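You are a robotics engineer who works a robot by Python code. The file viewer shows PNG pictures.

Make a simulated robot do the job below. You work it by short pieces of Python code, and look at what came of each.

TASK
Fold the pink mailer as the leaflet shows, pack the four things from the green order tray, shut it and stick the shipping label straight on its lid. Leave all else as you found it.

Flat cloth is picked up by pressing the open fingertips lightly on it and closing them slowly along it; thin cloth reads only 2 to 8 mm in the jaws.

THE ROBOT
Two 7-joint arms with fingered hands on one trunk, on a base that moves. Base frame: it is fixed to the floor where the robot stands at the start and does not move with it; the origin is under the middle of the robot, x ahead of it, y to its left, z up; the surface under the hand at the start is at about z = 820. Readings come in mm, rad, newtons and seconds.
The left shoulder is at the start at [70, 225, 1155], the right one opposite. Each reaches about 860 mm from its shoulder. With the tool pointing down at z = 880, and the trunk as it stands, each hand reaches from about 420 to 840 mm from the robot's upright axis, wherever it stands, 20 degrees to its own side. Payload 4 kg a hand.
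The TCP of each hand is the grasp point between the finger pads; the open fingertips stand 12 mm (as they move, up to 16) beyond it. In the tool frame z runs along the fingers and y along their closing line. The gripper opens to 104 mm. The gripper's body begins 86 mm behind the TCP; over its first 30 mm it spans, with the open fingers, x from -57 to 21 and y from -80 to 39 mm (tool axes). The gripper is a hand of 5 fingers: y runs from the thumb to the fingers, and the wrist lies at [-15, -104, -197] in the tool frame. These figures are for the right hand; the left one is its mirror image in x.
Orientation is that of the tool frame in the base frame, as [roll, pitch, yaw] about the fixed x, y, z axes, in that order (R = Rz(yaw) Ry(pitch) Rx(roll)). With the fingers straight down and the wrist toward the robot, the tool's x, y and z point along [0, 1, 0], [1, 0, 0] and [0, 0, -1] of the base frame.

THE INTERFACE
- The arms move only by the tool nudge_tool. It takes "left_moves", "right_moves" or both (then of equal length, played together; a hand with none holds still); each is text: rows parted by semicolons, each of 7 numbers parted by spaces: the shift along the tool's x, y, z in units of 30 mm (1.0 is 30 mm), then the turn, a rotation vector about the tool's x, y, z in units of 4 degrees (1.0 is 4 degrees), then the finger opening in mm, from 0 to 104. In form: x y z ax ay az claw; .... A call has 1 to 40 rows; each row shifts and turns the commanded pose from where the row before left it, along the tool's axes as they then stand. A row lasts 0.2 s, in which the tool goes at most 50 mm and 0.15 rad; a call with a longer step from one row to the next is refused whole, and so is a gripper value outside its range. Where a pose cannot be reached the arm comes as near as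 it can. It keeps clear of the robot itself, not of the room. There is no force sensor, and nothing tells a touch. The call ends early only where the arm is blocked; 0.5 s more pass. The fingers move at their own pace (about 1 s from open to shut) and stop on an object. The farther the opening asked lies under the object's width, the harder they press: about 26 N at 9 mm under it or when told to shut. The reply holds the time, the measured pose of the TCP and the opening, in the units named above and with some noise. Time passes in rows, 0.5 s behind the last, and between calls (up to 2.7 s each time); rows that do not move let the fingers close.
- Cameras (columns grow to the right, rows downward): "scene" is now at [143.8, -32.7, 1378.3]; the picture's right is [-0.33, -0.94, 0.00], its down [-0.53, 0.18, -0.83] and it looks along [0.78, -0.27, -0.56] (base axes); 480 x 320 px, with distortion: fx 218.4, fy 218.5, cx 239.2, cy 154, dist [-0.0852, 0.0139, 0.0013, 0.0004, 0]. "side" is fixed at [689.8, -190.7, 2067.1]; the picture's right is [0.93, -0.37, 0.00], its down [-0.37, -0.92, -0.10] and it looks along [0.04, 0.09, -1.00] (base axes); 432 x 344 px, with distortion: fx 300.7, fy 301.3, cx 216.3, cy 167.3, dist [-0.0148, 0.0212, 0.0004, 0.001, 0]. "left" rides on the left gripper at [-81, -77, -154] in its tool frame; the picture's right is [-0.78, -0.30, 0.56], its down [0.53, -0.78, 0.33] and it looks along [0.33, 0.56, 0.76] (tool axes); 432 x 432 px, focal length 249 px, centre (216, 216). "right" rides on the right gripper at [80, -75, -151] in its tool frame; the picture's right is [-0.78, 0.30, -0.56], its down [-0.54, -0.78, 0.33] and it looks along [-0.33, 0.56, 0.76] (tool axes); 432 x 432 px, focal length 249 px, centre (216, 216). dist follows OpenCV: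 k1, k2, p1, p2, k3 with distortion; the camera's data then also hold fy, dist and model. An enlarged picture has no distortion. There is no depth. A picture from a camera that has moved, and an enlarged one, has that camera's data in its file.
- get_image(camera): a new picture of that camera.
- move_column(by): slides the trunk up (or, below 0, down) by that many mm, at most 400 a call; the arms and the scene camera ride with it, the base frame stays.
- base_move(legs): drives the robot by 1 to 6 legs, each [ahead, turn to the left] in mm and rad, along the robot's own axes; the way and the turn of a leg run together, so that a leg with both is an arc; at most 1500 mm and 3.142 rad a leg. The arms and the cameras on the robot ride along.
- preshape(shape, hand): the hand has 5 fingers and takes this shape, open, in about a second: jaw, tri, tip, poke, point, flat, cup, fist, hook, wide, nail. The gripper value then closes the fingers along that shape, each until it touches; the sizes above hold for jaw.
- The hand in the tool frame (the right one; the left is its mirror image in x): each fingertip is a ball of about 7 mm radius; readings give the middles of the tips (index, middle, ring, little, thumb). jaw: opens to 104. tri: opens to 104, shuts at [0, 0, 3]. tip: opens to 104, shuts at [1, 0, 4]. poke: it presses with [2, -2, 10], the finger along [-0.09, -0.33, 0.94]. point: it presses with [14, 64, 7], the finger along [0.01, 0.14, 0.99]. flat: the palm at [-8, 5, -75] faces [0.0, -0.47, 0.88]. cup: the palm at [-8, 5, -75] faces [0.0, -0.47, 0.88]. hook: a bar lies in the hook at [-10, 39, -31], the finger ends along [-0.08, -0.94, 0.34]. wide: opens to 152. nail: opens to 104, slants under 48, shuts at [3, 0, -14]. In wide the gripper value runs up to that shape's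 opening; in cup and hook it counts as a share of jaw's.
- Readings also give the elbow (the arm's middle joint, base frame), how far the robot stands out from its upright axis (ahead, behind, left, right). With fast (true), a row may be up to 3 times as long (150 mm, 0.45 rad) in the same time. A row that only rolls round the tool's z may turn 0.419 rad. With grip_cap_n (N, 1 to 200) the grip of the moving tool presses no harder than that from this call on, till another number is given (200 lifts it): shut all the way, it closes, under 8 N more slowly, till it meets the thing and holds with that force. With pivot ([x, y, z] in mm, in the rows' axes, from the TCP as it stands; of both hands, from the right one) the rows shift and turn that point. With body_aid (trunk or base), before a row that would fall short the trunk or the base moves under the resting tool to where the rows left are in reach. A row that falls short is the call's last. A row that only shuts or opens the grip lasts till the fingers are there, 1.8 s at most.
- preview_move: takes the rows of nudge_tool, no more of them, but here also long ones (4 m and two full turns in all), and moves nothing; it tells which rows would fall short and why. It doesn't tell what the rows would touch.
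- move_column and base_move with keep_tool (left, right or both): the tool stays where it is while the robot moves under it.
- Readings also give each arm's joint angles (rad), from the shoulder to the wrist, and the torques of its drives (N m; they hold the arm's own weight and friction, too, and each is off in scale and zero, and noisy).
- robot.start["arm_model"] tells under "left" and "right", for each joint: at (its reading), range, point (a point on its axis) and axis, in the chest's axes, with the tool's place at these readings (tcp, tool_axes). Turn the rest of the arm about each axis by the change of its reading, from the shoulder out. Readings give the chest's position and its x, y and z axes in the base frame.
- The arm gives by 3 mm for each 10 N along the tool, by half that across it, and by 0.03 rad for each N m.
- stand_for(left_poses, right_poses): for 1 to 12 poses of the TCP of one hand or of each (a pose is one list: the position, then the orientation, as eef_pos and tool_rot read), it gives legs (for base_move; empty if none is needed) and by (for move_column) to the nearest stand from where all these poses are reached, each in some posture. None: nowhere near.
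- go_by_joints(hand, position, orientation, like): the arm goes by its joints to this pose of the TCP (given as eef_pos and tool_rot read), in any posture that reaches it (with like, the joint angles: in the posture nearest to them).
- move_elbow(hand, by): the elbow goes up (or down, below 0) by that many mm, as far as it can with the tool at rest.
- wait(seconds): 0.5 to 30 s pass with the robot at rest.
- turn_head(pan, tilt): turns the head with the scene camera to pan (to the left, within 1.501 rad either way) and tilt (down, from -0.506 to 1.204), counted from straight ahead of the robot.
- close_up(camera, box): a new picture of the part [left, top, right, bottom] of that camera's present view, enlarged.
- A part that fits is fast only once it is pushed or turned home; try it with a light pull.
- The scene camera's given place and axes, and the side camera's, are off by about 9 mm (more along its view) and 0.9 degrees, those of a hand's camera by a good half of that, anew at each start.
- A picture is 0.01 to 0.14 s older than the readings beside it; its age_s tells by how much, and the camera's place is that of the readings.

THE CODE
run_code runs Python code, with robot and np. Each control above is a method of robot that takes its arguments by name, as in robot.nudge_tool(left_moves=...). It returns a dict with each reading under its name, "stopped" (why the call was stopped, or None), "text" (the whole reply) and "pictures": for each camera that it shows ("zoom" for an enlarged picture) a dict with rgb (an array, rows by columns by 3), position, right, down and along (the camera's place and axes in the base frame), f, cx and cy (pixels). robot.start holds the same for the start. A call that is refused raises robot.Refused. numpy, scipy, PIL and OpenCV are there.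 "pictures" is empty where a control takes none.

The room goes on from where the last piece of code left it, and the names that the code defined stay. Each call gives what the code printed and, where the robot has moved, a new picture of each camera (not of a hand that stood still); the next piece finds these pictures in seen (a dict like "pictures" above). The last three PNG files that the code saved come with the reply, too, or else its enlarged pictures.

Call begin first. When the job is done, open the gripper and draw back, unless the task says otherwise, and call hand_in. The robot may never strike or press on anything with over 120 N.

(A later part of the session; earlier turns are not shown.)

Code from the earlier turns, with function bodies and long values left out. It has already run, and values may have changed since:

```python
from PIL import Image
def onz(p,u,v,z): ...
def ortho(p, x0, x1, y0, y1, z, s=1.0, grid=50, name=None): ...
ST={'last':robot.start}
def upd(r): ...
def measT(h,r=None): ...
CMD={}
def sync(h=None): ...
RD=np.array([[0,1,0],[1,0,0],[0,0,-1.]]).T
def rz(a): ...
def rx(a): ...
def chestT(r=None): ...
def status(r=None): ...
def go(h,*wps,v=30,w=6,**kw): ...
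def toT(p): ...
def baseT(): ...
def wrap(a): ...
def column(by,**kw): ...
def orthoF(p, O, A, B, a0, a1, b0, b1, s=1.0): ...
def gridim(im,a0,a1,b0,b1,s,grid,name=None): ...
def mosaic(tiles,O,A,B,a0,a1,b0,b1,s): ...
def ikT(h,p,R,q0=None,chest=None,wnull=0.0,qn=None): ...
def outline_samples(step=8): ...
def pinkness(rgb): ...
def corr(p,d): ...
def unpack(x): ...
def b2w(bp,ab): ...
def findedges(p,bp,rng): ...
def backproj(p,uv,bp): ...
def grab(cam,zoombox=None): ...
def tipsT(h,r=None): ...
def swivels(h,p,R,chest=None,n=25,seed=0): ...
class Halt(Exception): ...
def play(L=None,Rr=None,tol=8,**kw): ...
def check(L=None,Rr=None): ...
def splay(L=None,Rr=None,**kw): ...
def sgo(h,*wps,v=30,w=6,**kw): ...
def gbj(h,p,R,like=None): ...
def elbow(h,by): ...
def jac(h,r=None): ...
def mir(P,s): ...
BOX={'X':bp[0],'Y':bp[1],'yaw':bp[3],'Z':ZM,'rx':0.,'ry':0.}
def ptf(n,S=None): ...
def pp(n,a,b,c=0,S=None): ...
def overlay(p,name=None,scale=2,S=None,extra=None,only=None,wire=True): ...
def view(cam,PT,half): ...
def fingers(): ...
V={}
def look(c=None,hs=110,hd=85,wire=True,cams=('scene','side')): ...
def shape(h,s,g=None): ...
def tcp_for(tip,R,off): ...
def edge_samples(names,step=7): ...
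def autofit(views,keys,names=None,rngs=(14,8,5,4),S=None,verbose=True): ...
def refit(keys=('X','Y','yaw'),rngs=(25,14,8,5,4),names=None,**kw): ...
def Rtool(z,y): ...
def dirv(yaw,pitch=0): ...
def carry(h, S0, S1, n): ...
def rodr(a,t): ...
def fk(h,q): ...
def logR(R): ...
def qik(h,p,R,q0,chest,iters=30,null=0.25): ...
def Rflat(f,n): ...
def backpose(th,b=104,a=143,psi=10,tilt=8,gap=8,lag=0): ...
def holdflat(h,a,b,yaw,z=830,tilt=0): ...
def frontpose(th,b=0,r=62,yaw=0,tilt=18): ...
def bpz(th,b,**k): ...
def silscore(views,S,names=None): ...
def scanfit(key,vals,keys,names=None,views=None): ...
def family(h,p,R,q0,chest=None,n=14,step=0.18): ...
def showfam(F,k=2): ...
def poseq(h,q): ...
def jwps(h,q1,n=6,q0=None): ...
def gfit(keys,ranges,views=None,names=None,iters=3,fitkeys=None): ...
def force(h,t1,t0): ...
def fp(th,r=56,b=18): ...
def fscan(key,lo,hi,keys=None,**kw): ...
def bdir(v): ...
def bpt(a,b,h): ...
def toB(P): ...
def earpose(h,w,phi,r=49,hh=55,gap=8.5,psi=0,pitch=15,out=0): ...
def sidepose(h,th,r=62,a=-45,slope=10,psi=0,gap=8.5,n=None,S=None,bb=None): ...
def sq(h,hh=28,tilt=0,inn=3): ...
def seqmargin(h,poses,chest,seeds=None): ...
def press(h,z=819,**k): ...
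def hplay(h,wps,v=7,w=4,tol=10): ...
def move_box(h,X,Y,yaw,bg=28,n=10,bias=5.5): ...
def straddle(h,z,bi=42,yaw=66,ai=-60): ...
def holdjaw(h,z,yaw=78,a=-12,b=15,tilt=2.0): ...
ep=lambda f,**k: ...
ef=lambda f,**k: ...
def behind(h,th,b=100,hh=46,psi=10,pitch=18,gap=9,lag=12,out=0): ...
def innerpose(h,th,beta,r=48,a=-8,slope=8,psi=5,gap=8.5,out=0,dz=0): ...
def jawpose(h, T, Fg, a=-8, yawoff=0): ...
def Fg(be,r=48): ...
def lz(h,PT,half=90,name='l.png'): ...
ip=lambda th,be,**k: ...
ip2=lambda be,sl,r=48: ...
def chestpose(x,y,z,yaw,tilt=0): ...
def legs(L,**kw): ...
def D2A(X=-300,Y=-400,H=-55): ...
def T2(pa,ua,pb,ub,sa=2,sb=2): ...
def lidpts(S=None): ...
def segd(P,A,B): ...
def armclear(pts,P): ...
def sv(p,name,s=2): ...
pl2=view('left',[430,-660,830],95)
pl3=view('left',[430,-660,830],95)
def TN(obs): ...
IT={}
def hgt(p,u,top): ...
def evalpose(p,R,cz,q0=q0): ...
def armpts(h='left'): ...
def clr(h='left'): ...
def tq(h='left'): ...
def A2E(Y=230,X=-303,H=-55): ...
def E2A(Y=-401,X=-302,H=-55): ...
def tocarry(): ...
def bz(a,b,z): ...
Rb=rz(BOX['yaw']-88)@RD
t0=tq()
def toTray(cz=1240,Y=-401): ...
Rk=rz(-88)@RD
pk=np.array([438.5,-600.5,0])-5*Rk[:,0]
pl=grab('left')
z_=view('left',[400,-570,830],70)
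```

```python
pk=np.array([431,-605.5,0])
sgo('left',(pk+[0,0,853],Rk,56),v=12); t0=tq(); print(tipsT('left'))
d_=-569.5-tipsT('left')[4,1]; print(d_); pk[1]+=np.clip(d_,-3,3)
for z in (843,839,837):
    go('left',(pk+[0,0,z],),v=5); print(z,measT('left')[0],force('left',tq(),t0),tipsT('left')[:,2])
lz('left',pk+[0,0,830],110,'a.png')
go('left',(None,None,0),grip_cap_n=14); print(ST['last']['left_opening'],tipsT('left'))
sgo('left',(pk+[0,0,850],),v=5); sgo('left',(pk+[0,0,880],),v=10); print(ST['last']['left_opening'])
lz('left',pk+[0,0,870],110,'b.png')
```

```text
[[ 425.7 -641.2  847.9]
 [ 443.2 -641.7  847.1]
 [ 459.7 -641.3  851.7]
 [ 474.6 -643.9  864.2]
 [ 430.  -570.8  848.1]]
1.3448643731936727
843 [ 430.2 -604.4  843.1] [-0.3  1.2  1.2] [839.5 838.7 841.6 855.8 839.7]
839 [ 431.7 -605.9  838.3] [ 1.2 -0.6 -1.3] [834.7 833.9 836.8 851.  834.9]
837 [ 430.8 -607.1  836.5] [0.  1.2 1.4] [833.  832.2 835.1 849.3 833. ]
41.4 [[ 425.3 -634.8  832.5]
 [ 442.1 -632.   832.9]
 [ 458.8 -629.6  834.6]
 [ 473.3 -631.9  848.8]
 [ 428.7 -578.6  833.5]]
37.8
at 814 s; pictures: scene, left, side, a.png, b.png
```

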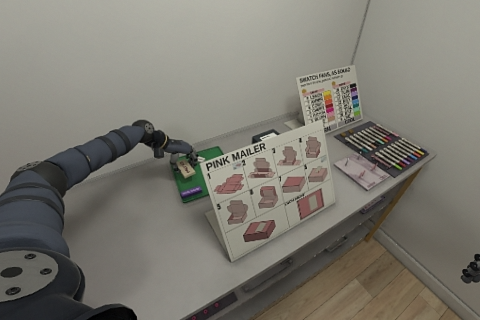

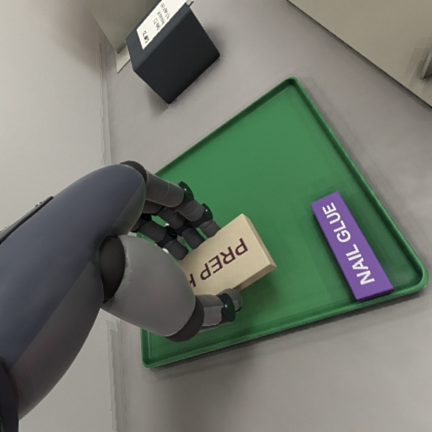

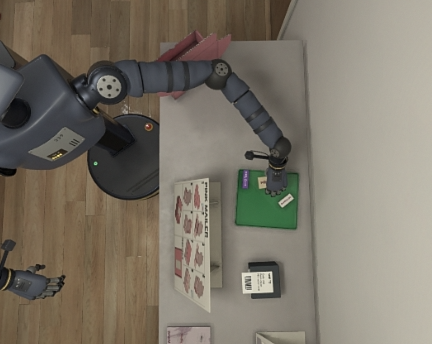

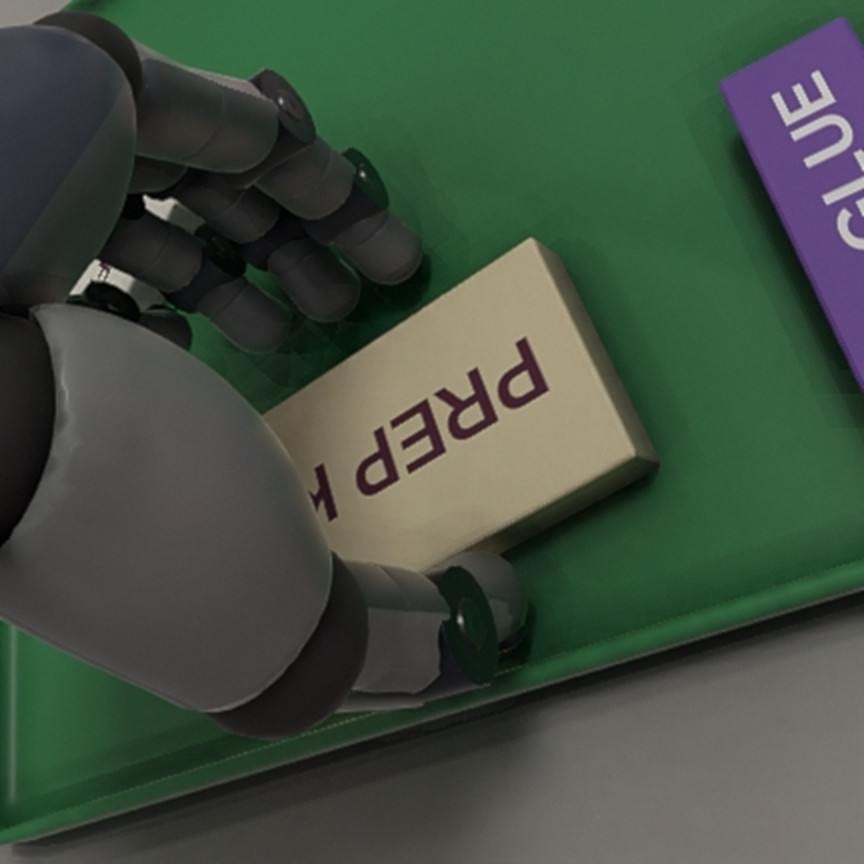

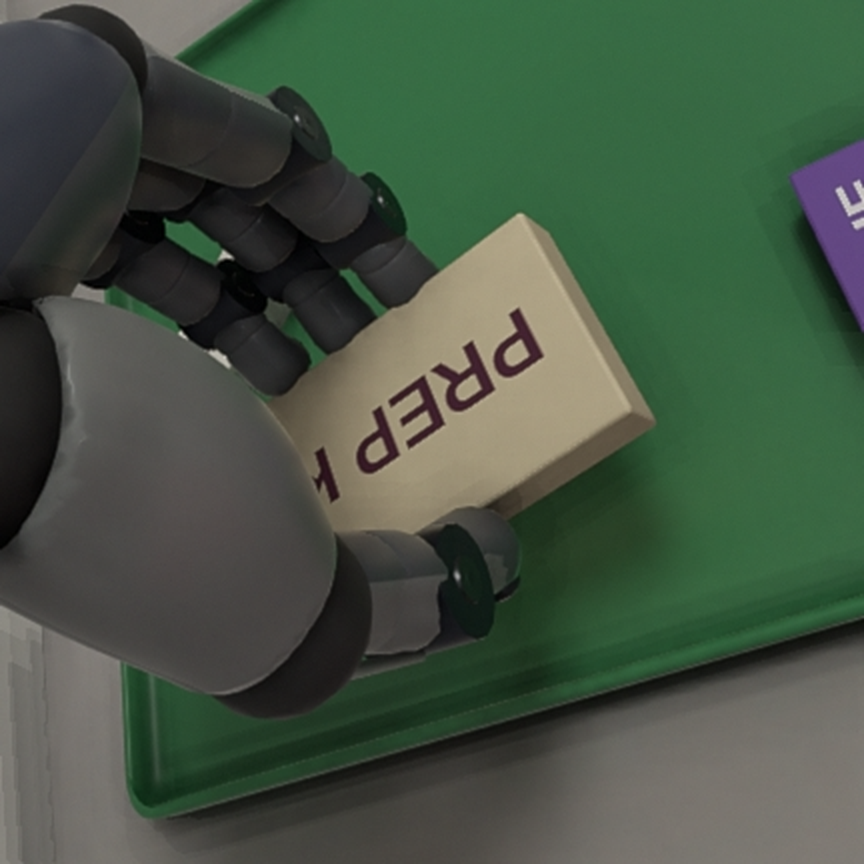

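```python
g0=grab('left'); o0=ST['last']['left_opening']
sgo('left',([440,-540,900],rz(-70)@RD),v=20,w=5); upd(robot.wait(seconds=6))
g1=grab('left'); o1=ST['last']['left_opening']; print(o0,o1)
if abs(o1-o0)<1.5:
    tocarry(); A2E(Y=225,X=-305); upd(robot.turn_head(pan=0.2,tilt=1.0))
    sgo('left',(bz(-25,20,1180),Rb),(bz(-15,35,1000),Rb),(bz(2,44,915),Rb,None,15),v=25,w=6); status(); clr()
    print(toB(tipsT('left')))
    look(c=pp('base',20,0,60),hs=70,hd=70,cams=('scene',)); pl=grab('left'); overlay(pl,'a.png',extra=fingers())
```

```text
37.8 37.1
clear: leaflet 331 lid 249 elb [ 243. -241. 1340.]
base [-297.  -403.3  -88.7] None
base [-294.9  -41.5  -90.3] stopped in leg 2: the robot was blocked (the scanner: something stands in the base's way); the commanded pose is now the measured one
Traceback (most recent call last):
  File "code110", line 5, in <module>
    tocarry(); A2E(Y=225,X=-305); upd(robot.turn_head(pan=0.2,tilt=1.0))
               ~~~^^^^^^^^^^^^^^
  File "code103", line 4, in A2E
    legs([(0,a-h),(-np.hypot(X-x,Y-y),0),(0,H-a)])
    ~~~~^^^^^^^^^^^^^^^^^^^^^^^^^^^^^^^^^^^^^^^^^^
  File "code88", line 4, in legs
    if r['stopped']: raise Halt(r['stopped'])
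                     ^^^^^^^^^^^^^^^^^^^^^^^^
Halt: stopped in leg 2: the robot was blocked (the scanner: something stands in the base's way); the commanded pose is now the measured one
at 836 s; pictures: scene, right, left, side
```

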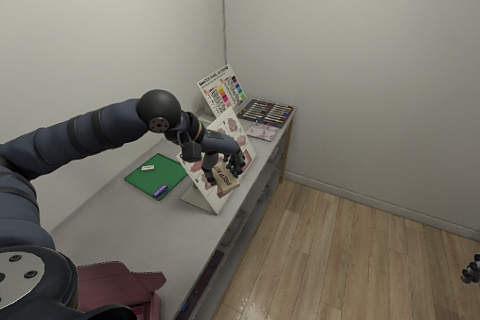

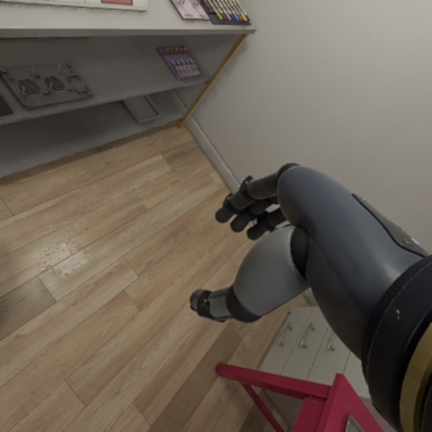

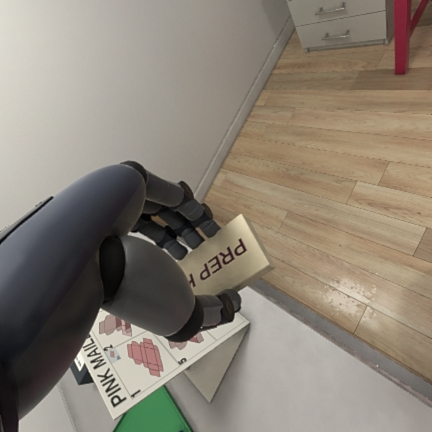

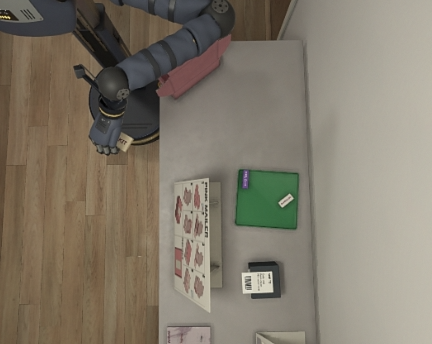

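```python
legs([(40,0),(0,8)]); x,y,h=baseT()
legs([(-300,0)]); x,y,h=baseT(); legs([(0,-50-h)]); x,y,h=baseT()
legs([((-305-x)/np.cos(np.radians(h)),0)]); status()
```

```text
base [-299.6  -80.6  -81.6] None
base [-341.   218.2  -81.6] None
base [-340.9  216.4  -50.4] None
base [-297.7  172.   -50.2] None
t 844.8 stopped: None
L [ 158.5  -22.  1209.7] err [0. 0. 0.] [0. 0. 0.] open 38.1 jaw q [ 1.06  1.29 -0.9   2.27  1.38 -1.18  0.35] elb [ 219.  387. 1340.]
R [-277.8 -329.  1177.5] err [0. 0. 0.] [0. 0. 0.] open 60.2 jaw q [ 1.18  1.64 -1.22  2.38  1.33 -0.92  0.4 ] elb [-687. -237. 1391.]
chest [-301.3  168.7 1382.1] hd -50.2
at 845 s; pictures: scene, right, left, side
```

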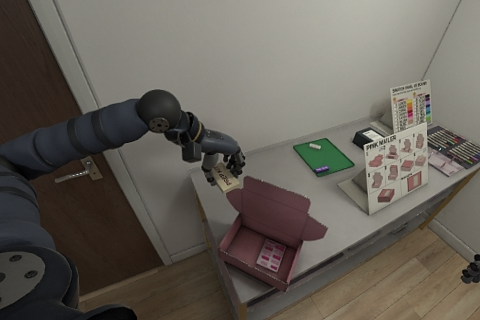

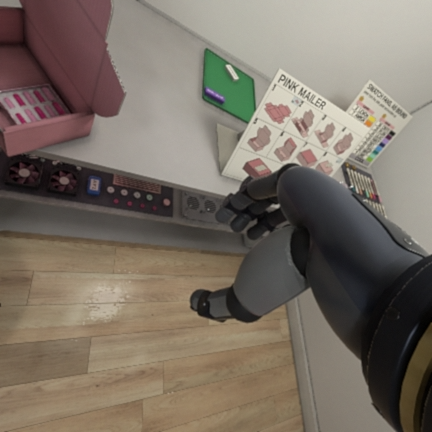

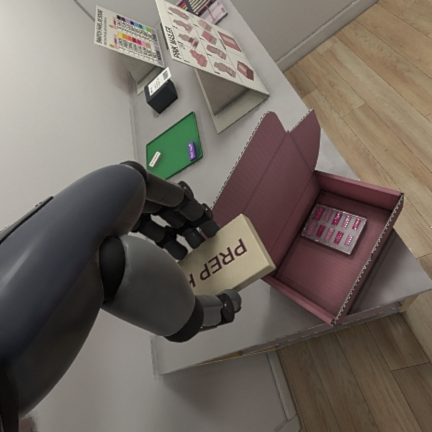

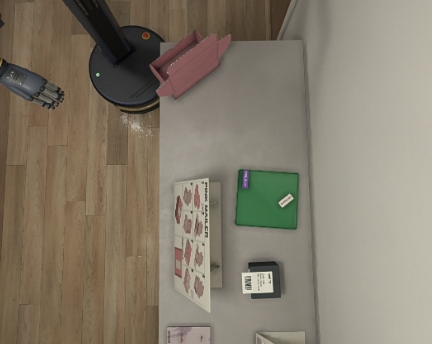

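```python
upd(robot.turn_head(pan=0.2,tilt=1.0))
sgo('left',(bz(-25,20,1180),Rb),(bz(-15,35,1000),Rb),(bz(2,44,915),Rb,None,15),v=25,w=6); status(); clr()
print(toB(tipsT('left')))
look(c=pp('base',20,0,60),hs=70,hd=70,cams=('scene',)); pl=grab('left'); overlay(pl,'a.png',extra=fingers())
print([toB(onz(pl,*u,measT('left')[0][2])) for u in [(243,213),(271,262)]])
```

```text
t 851.2 stopped: None
L [137.3 -86.5 916.6] err [-4.2  3.4  1.6] [-0.1 -0.   0.3] open 37.5 jaw q [ 0.72  0.75 -1.1   1.44  1.62 -1.02 -1.2 ] elb [ 188.  268. 1196.]
R [-280.2 -325.6 1177.6] err [-2.4  3.5  0.1] [-0.3 -0.3 -0.1] open 60.2 jaw q [ 1.18  1.64 -1.22  2.39  1.32 -0.92  0.4 ] elb [-689. -238. 1388.]
chest [-305.2  171.2 1381.1] hd -50.2
clear: leaflet 575 lid 83 elb [ 187.  265. 1196.]
[[ -8.5  17.1  90.6]
 [  8.7  18.3  90.1]
 [ 25.2  20.7  93.6]
 [ 40.   21.8 105.9]
 [ -4.5  71.6  90.9]]
[array([-37.8,  19.8,  94.1]), array([-42.6,  61.8,  94.1])]
at 851 s; pictures: scene, right, left, side, scene_v.png, a.png
```

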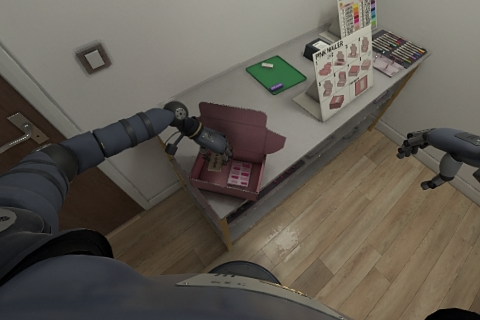

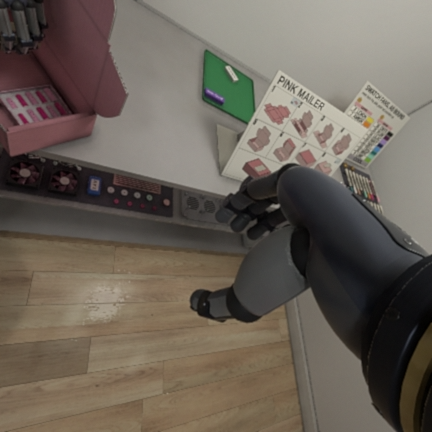

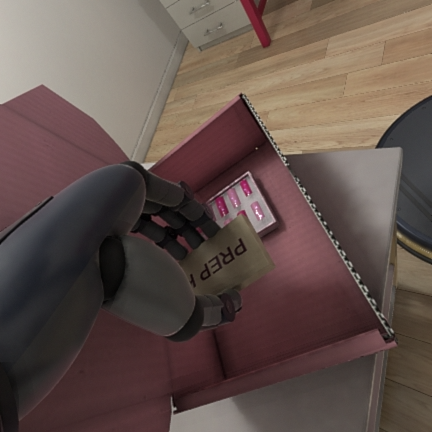

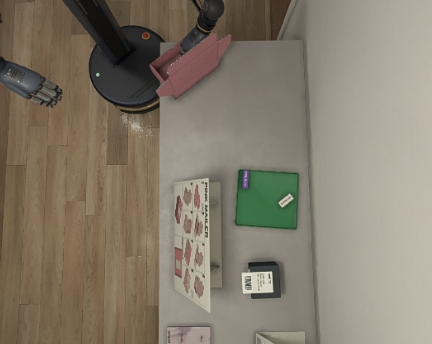

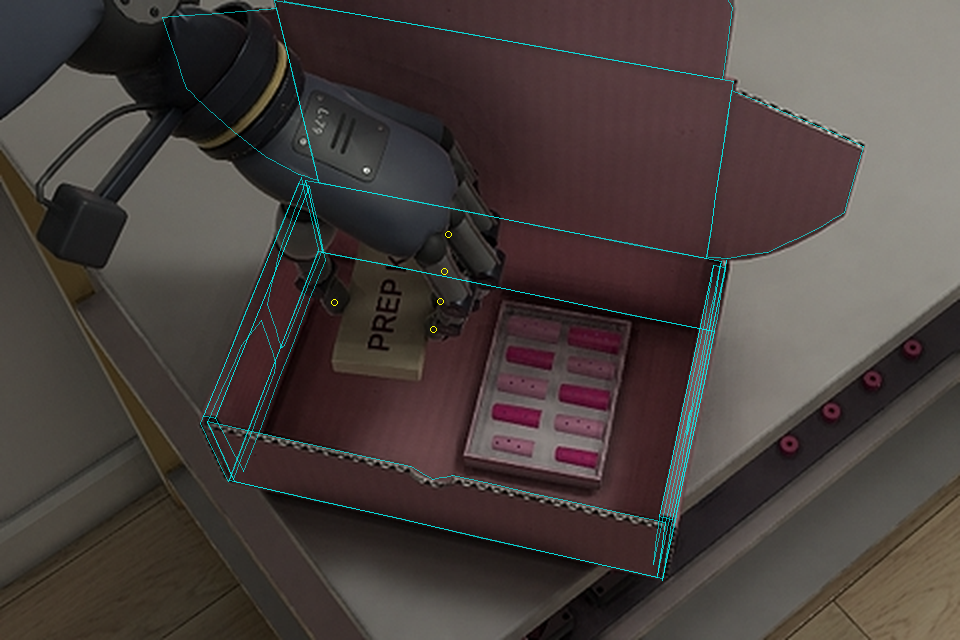

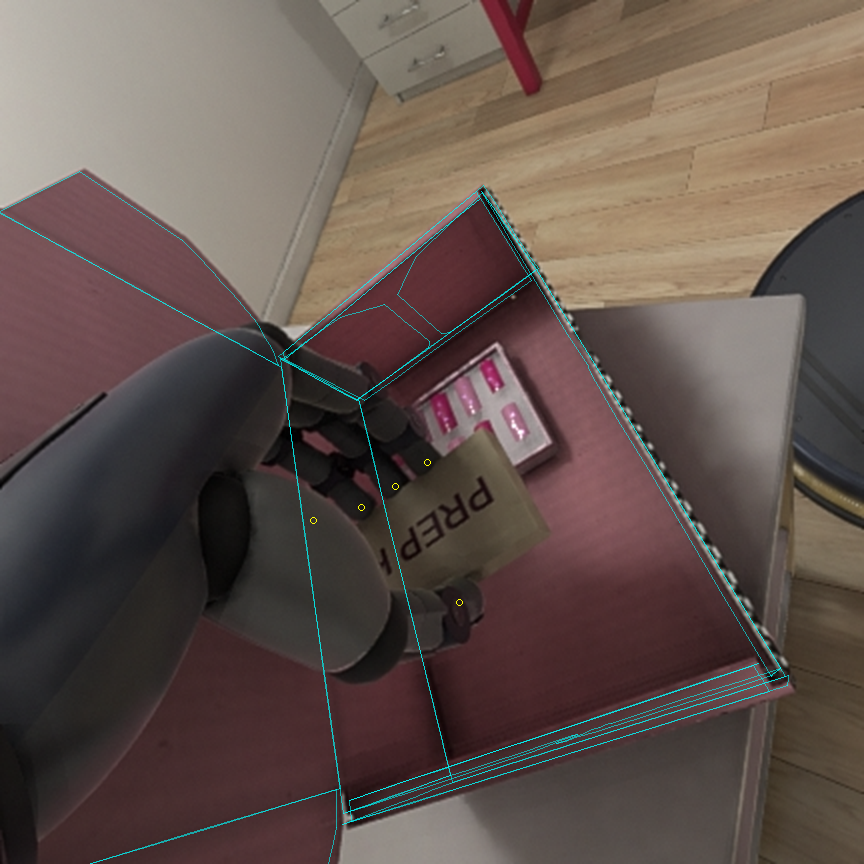

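```python
sync('left'); Rb2=rz(BOX['yaw']-90)@RD
sgo('left',(bz(2,46,880),Rb2),v=12); t0=tq()
for z in (860,846,840,836.5):
    go('left',(bz(2,46,z),),v=6); print(z,toB(measT('left')[0]),force('left',tq(),t0),tipsT('left')[:,2])
go('left',(None,None,51)); print(ST['last']['left_opening'],toB(tipsT('left')))
sgo('left',(bz(2,45,860),None,51,8),(bz(0,40,930),Rb),(bz(-25,20,1050),),v=20)
look(c=pp('base',20,0,60),hs=70,hd=70,cams=('scene',))
```

```text
860 [ 3.8 46.6 37.8] [ 0.3 -1.8 -1.1] [856.7 856.4 860.8 872.2 856.9]
846 [ 3.3 46.6 24.2] [ 1.1 -0.9 -0.2] [843.1 842.8 847.2 858.6 843.3]
840 [ 3.8 47.2 16.9] [ 0.8 -0.8 -0.7] [835.9 835.4 839.8 851.3 836. ]
836.5 [ 3.4 47.  12.8] [ 0.9 -1.8 -0.2] [831.7 831.4 835.8 847.2 831.9]
50.5 [[-3.5 15.7  8.1]
 [14.  14.5  9.3]
 [30.8 14.  12.8]
 [45.1 11.9 24.8]
 [ 3.  80.5 10.1]]
at 860 s; pictures: scene, left, side, scene_v.png
```

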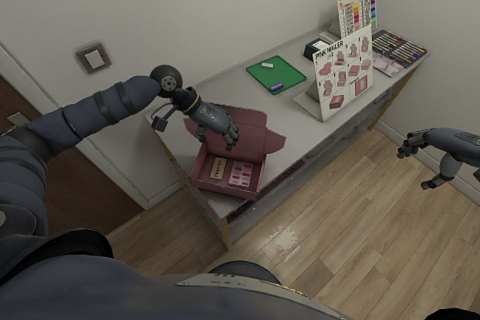

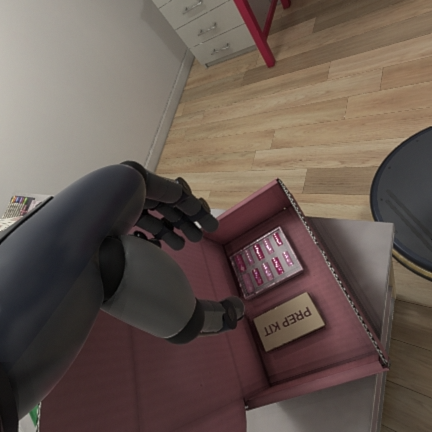

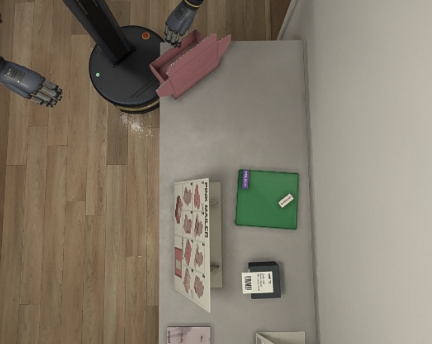

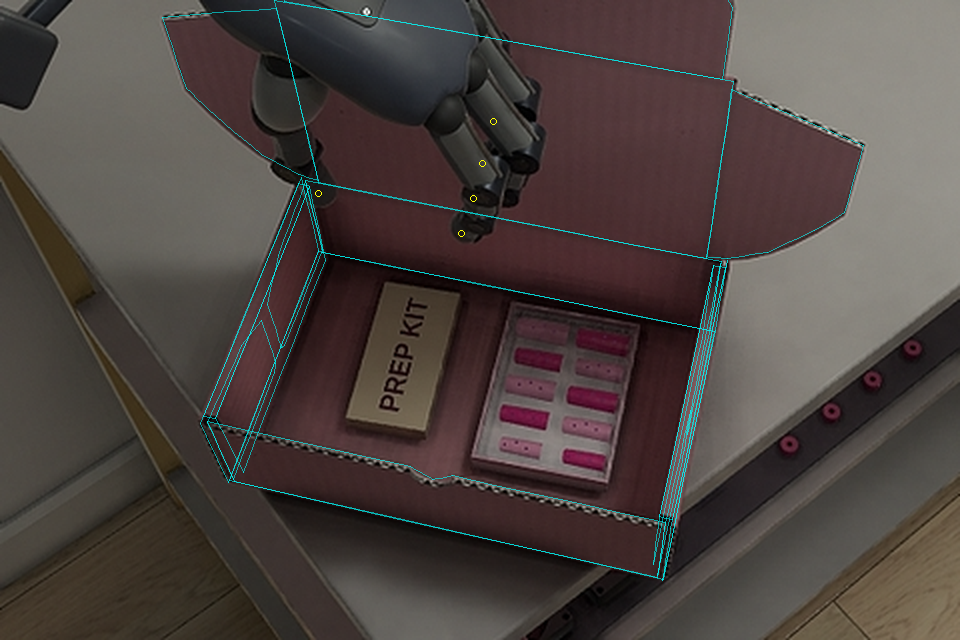

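```python
def lane(Xt,Yt,H,XL=-330):
    # leave to the lane X=XL, drive along it, come in to (Xt,Yt) at heading H
    x,y,h=baseT()
    if x>XL+8: legs([((XL-x)/np.cos(np.radians(h)),0)]); x,y,h=baseT()
    d=(Xt-XL)/np.cos(np.radians(H)); Yl=Yt-d*np.sin(np.radians(H))
    fw=Yl<y
    ang=lambda x,y: np.degrees(np.arctan2(Yl-y,XL-x)) if fw else np.degrees(np.arctan2(y-Yl,x-XL))
    legs([(0,ang(x,y)-h)]); x,y,h=baseT(); a=ang(x,y)
    legs([(0,a-h),((1 if fw else -1)*np.hypot(XL-x,Yl-y),0),(0,H-a)]); x,y,h=baseT()
    d=(Xt-x)/np.cos(np.radians(h))
    if abs(d)>4: legs([(d,0)])
    upd(robot.wait(seconds=1.0)); sync()
def toTray(cz=1240,Y=-401):
    p,R,g=CMD['left']; sgo('left',(np.r_[p[:2],1190],),chestpose(440,230,-170,-35),v=35)
    lane(-304,Y,-55)
    sgo('left',([300,-570,1215],rz(-90)@RD),([430,-590,1200],rz(-90)@RD),v=35)
    column(cz-chestT()[0][2]); clr(); upd(robot.turn_head(pan=0.45,tilt=0.7))
toTray(cz=1280)
sgo('left',([420,-540,930],rz(-30)@RD,36),([385,-570,900],rz(-10)@RD),v=25); status(); clr()
pl=grab('left'); overlay(pl,'a.png',wire=False,extra=np.r_[fingers(),[[352,-628.8,842],[332,-625.5,842],[339,-551.5,842],[359.8,-553.4,842]]])
```

```text
base [-336.1  210.2  -50.3] None
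base [-336.4  208.9  -89.8] None
base [-328.1 -367.2  -53.9] None
base [-306.9 -400.3  -54.1] None
clear: leaflet 314 lid 151 elb [ 239. -262. 1229.]
t 884.2 stopped: None
L [ 384.4 -571.3  900.2] err [-0.6 -1.3  0.2] [-0.2 -0.2  0. ] open 37.2 jaw q [ 0.7   1.13 -1.01  1.66  0.55 -1.2   1.44] elb [ 220. -244. 1166.]
R [-314.6 -899.5 1076.3] err [-0.1 -0.5  0. ] [-0.  -0.1  0.1] open 60.2 jaw q [ 1.15  1.64 -1.19  2.39  1.32 -0.92  0.4 ] elb [-714. -786. 1288.]
chest [-304.5 -400.7 1280.2] hd -54.1
clear: leaflet 100 lid 104 elb [ 219. -244. 1167.]
at 884 s; pictures: scene, right, left, side, a.png
```

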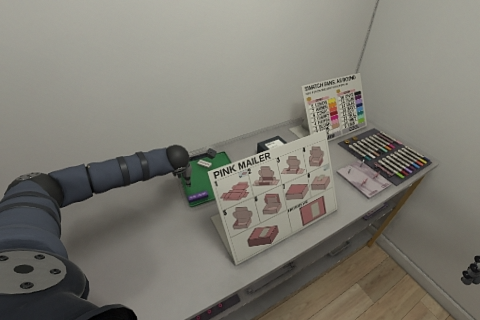

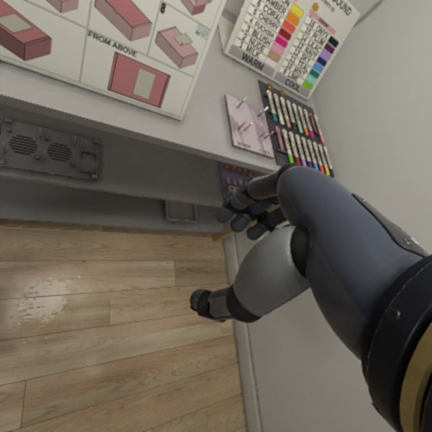

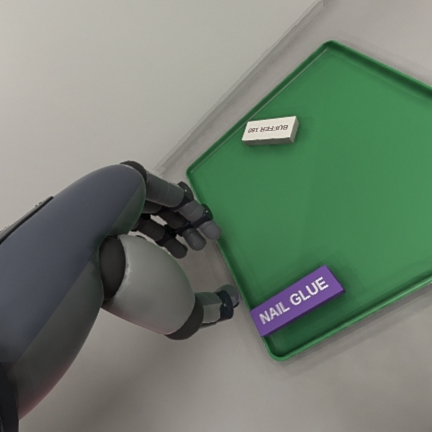

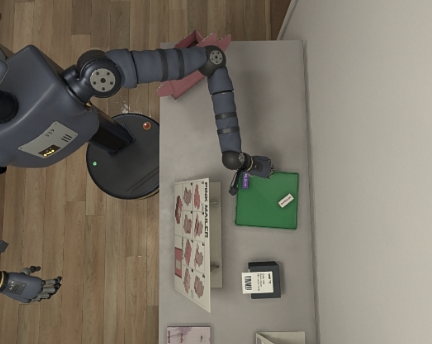

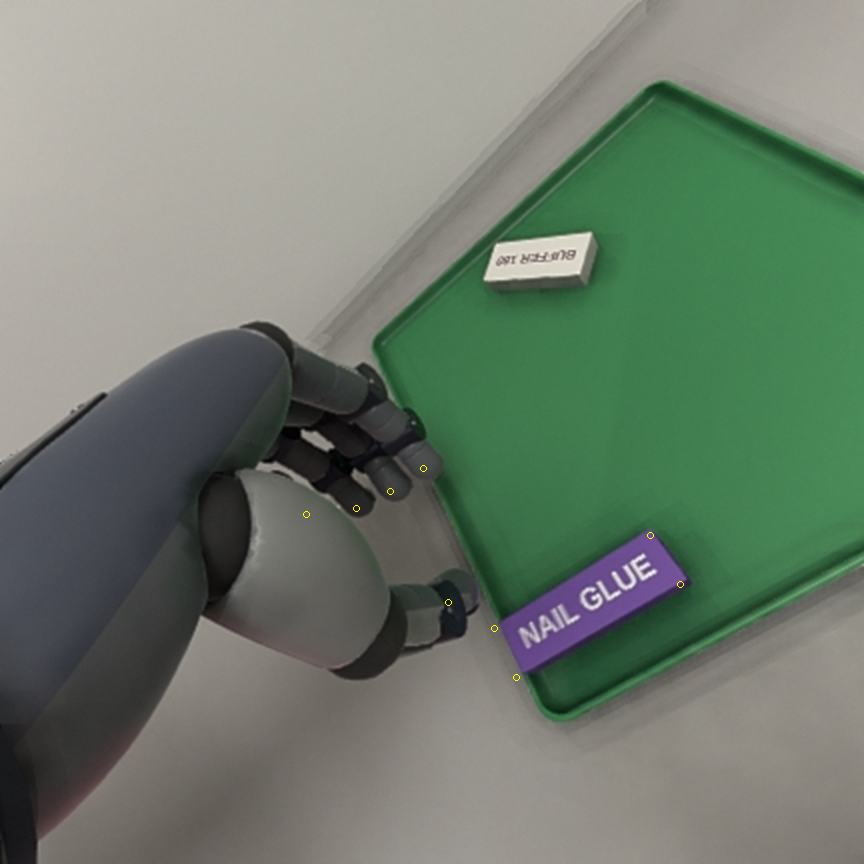

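```python
pg1=view('left',[345,-590,835],70); sv(pg1,'a.png')
print([onz(pl,u[0]/2-.5,u[1]/2-.5,842) for u in [(655,532),(684,578),(525,671),(502,622)]])
print('buf',[onz(pl,u[0]/2-.5,u[1]/2-.5,835) for u in [(494,242),(592,232),(580,275),(485,281)]])
print('buf3',TN([(pl,(494,242)),(pl3,(104,550)),(pl2,(169,544))]),TN([(pl,(580,275)),(pl3,(266,427)),(pl2,(289,429))]))
print('glue',TN([(pl,(655,532)),(pl3,(767,357)),(pl2,(694,388))]),TN([(pl,(502,622)),(pl3,(858,616)),(pl2,(828,635))]))
ortho(pl,300,400,-660,-530,833,s=6,grid=10,name='b.png')
```

```text
[array([ 352. , -630.9,  842. ]), array([ 333.2, -627.9,  842. ]), array([ 339.2, -556. ,  842. ]), array([ 360. , -557.7,  842. ])]
buf [array([ 544.8, -672.3,  835. ]), array([ 494.6, -708.9,  835. ]), array([ 478.4, -688.3,  835. ]), array([ 525.8, -652.4,  835. ])]
buf3 (array([ 538.5, -670.5,  838. ]), array([2.1, 1.5, 0.7])) (array([ 476.1, -687. ,  836.4]), array([1.2, 0.5, 0.8]))
glue (array([ 352. , -629.9,  837.2]), array([1.4, 0.1, 1.5])) (array([ 359.5, -554.6,  837.8]), array([2.2, 0.7, 1.8]))
at 884 s; pictures: a.png, b.png
```

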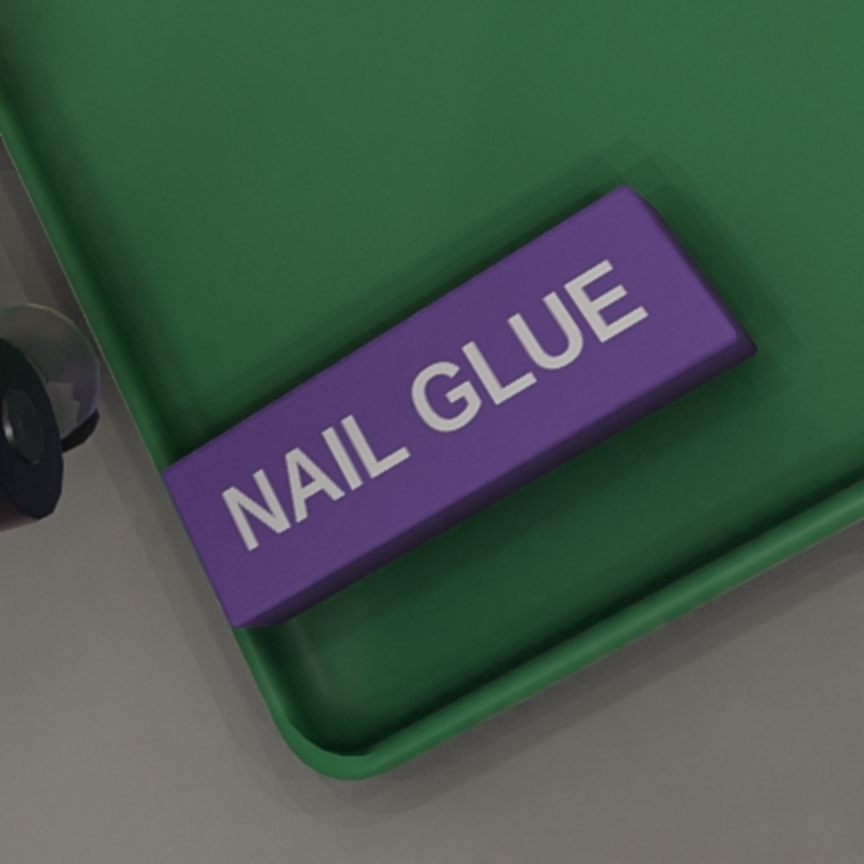

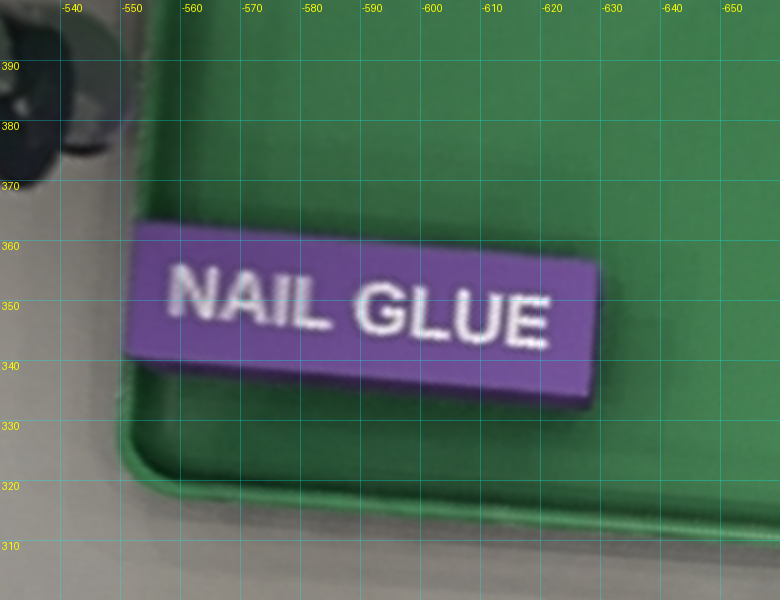

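```python
Rg_=rz(-11)@rx(-5)@RD; pgl=np.array([350.0,-601,0])
sgo('left',([385,-585,862],Rg_,34),v=15); clr()
sgo('left',(pgl+[0,0,856],),v=10); clr(); status(); print(tipsT('left')); t0=tq()
lz('left',pgl+[0,0,835],100,'a.png'); z_=view('side',[280,-620,950],50); sv(z_,'b.png')
```

```text
clear: leaflet 113 lid 94 elb [ 213. -247. 1150.]
clear: leaflet 82 lid 90 elb [ 209. -255. 1138.]
t 886.5 stopped: None
L [ 351.3 -600.7  854.3] err [ 1.3  0.3 -1.7] [-0.   0.  -0.2] open 35.1 jaw q [ 0.62  1.04 -1.01  1.64  0.44 -1.11  1.55] elb [ 207. -253. 1139.]
R [-314.6 -899.3 1076.3] err [-0.1 -0.3  0. ] [-0.1 -0.1  0. ] open 60.2 jaw q [ 1.15  1.64 -1.19  2.39  1.32 -0.92  0.4 ] elb [-714. -786. 1288.]
chest [-304.6 -400.6 1280.2] hd -54.1
[[ 372.7 -612.1  851.2]
 [ 377.8 -595.1  849.5]
 [ 380.2 -579.6  852.5]
 [ 386.1 -563.9  863.1]
 [ 327.8 -596.2  851.8]]
at 887 s; pictures: scene, left, side, a.png, b.png
```

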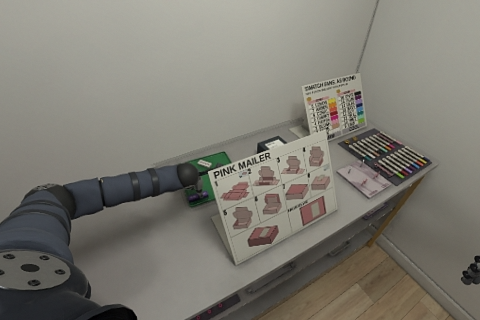

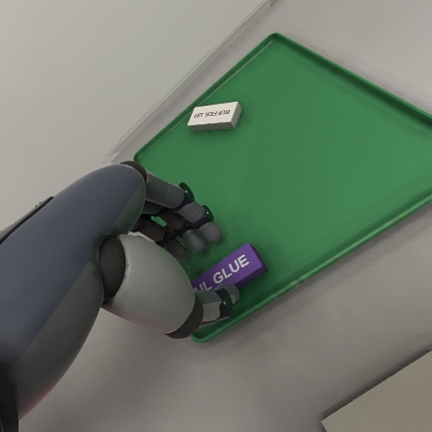

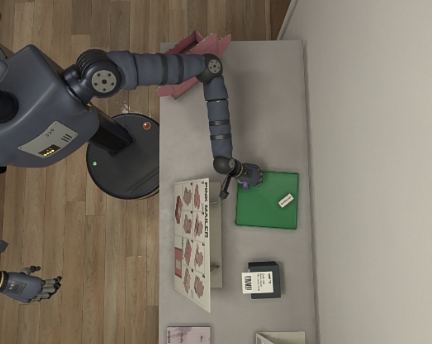

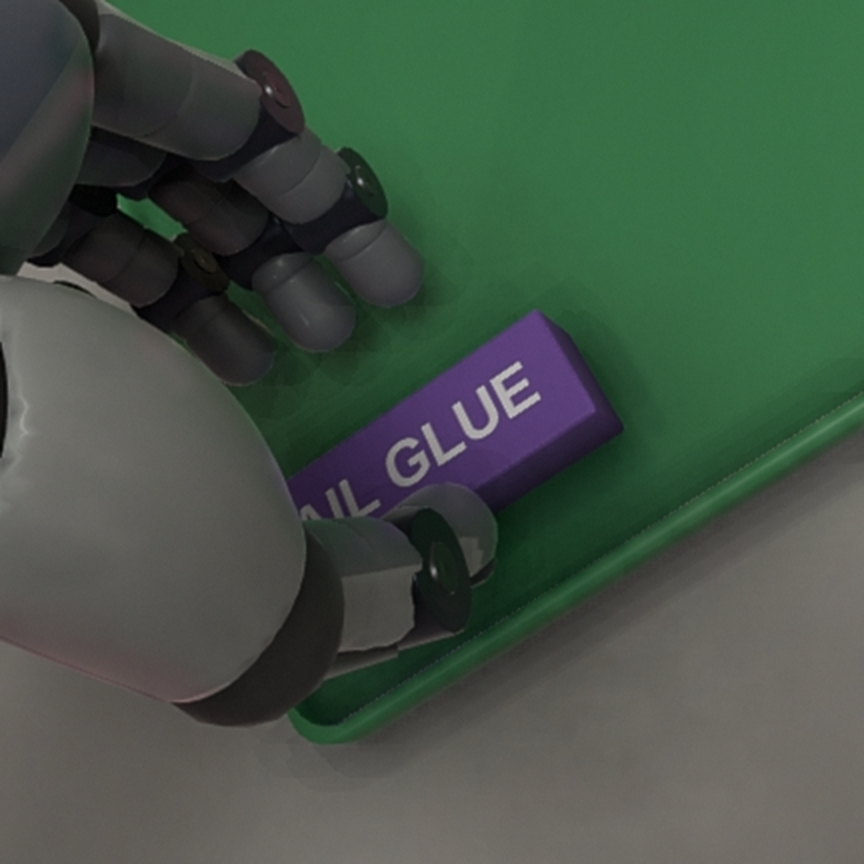

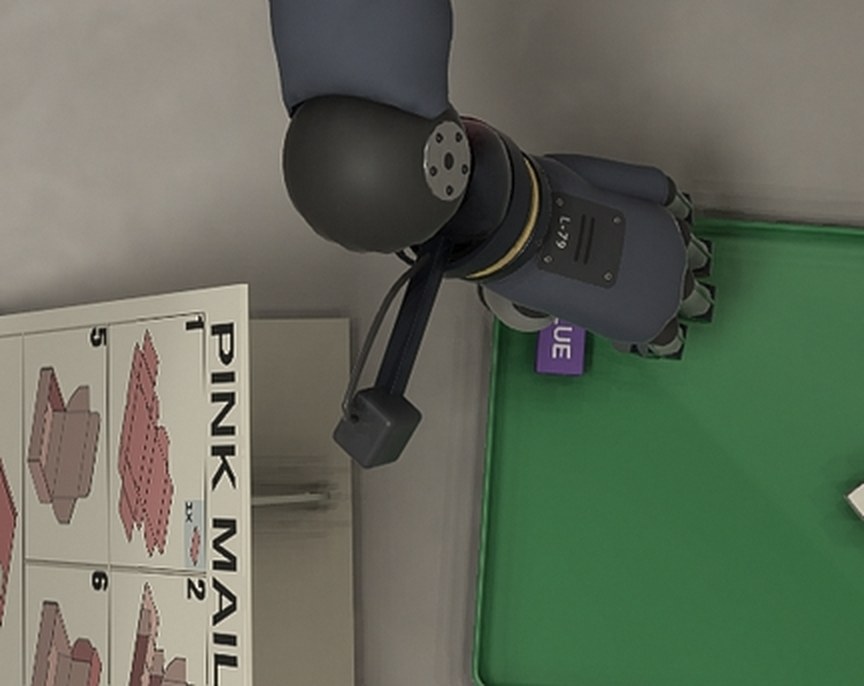

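```python
pgl[0]-=1.5
for z in (845,840,838):
    go('left',(pgl+[0,0,z],),v=5); print(z,measT('left')[0],force('left',tq(),t0),tipsT('left')[:,2])
go('left',(None,None,0),grip_cap_n=12); print(ST['last']['left_opening'],tipsT('left'))
sgo('left',(pgl+[3,-2,852],),v=5); sgo('left',(pgl+[50,10,870],),v=12); print(ST['last']['left_opening']); o0=ST['last']['left_opening']
lz('left',measT('left')[0],100,'a.png')
sgo('left',([440,-540,900],rz(-60)@RD),v=20,w=5); upd(robot.wait(seconds=6)); o1=ST['last']['left_opening']; print(o1)
lz('left',measT('left')[0],100,'b.png')
```

```text
845 [ 348.8 -601.9  843.3] [ 0.1 -0.3  0.8] [840.2 838.5 841.4 851.9 840.8]
840 [ 347.1 -602.   839.2] [ 3.2 -2.3 -1.3] [836.1 834.4 837.3 847.9 837.2]
838 [ 348.5 -601.   837.1] [ 1.3 -0.3  2.4] [834.  833.5 835.2 845.8 834.6]
20.0 [[ 364.5 -611.6  834.5]
 [ 367.3 -593.5  832.4]
 [ 367.9 -577.6  834.7]
 [ 375.2 -561.7  845.4]
 [ 330.1 -597.8  834.4]]
18.5
16.8
at 901 s; pictures: scene, left, side, a.png, b.png
```

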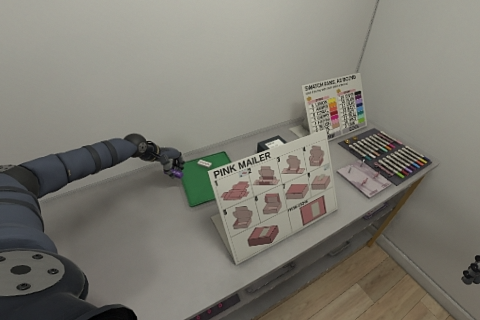

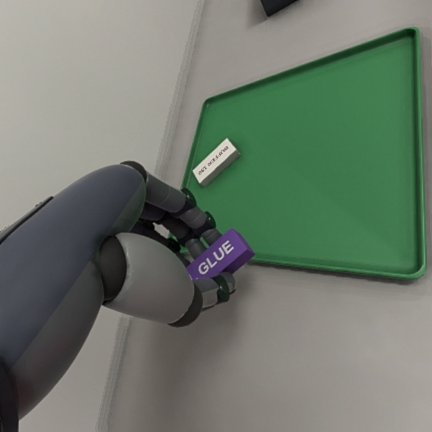

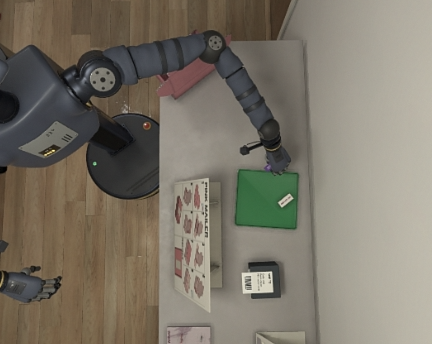

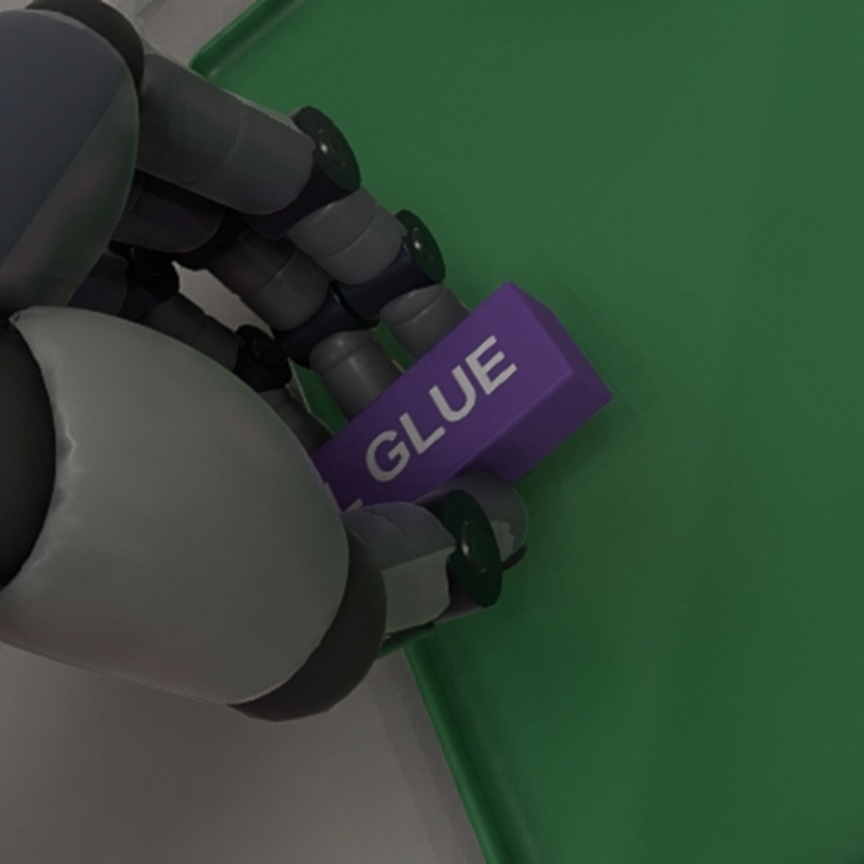

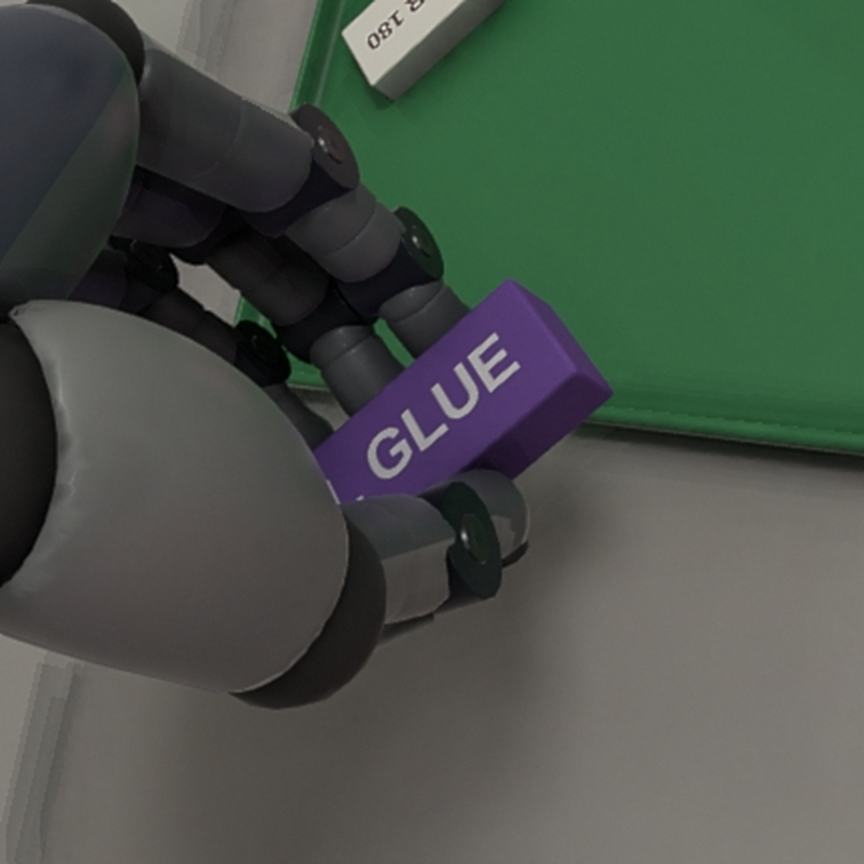

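```python
def purple(p):
    a=p['rgb'].astype(int); m=(a[...,2]>a[...,1]+35)&(a[...,0]>a[...,1]+12); ys,xs=np.nonzero(m); return xs.mean(),ys.mean(),m.sum()
g0=grab('left'); upd(robot.wait(seconds=8)); g1=grab('left'); a0,a1=purple(g0),purple(g1); print(a0,a1,ST['last']['left_opening'])
def toBox():
    tocarry(); lane(-304,185,-52); upd(robot.turn_head(pan=0.2,tilt=1.0))
if np.hypot(a0[0]-a1[0],a0[1]-a1[1])<1.0:
    toBox()
    Rb3=rz(BOX['yaw']-90)@rx(-3)@RD
    sgo('left',(bz(-25,0,1180),Rb),(bz(-15,-15,1000),Rb),(bz(-4,-30,890),Rb3,None,15),v=25,w=6); status(); clr()
    print(toB(tipsT('left')))
    look(c=pp('base',20,0,60),hs=70,hd=70,cams=('scene',)); pl=grab('left'); overlay(pl,'a.png',extra=fingers()); print(purple(pl))
```

```text
(np.float64(219.89643463497453), np.float64(254.830220713073), np.int64(1178)) (np.float64(219.98579970104635), np.float64(256.02092675635276), np.int64(1338)) 18.3
at 909 s; pictures: scene, side
```

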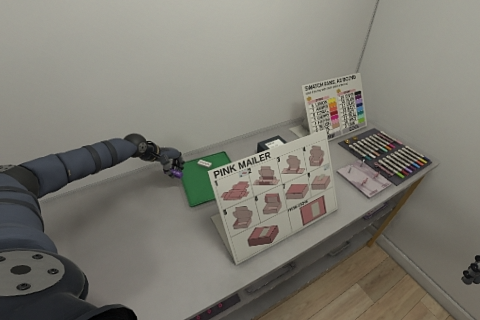

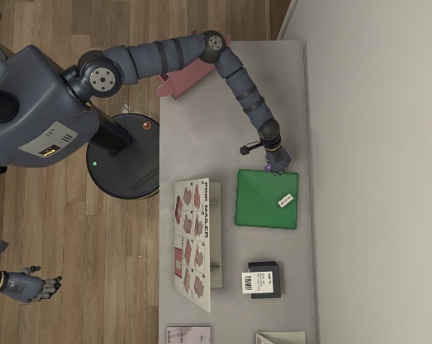

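```python
old=V['left']['rgb'].copy(); lz('left',measT('left')[0],100,'b.png'); new=V['left']['rgb']
Image.fromarray(np.concatenate([old[100:300,130:330],new[100:300,130:330]],1)).resize((1400,700),Image.LANCZOS).save('a.png')
```

```text
at 909 s; pictures: b.png, a.png
```

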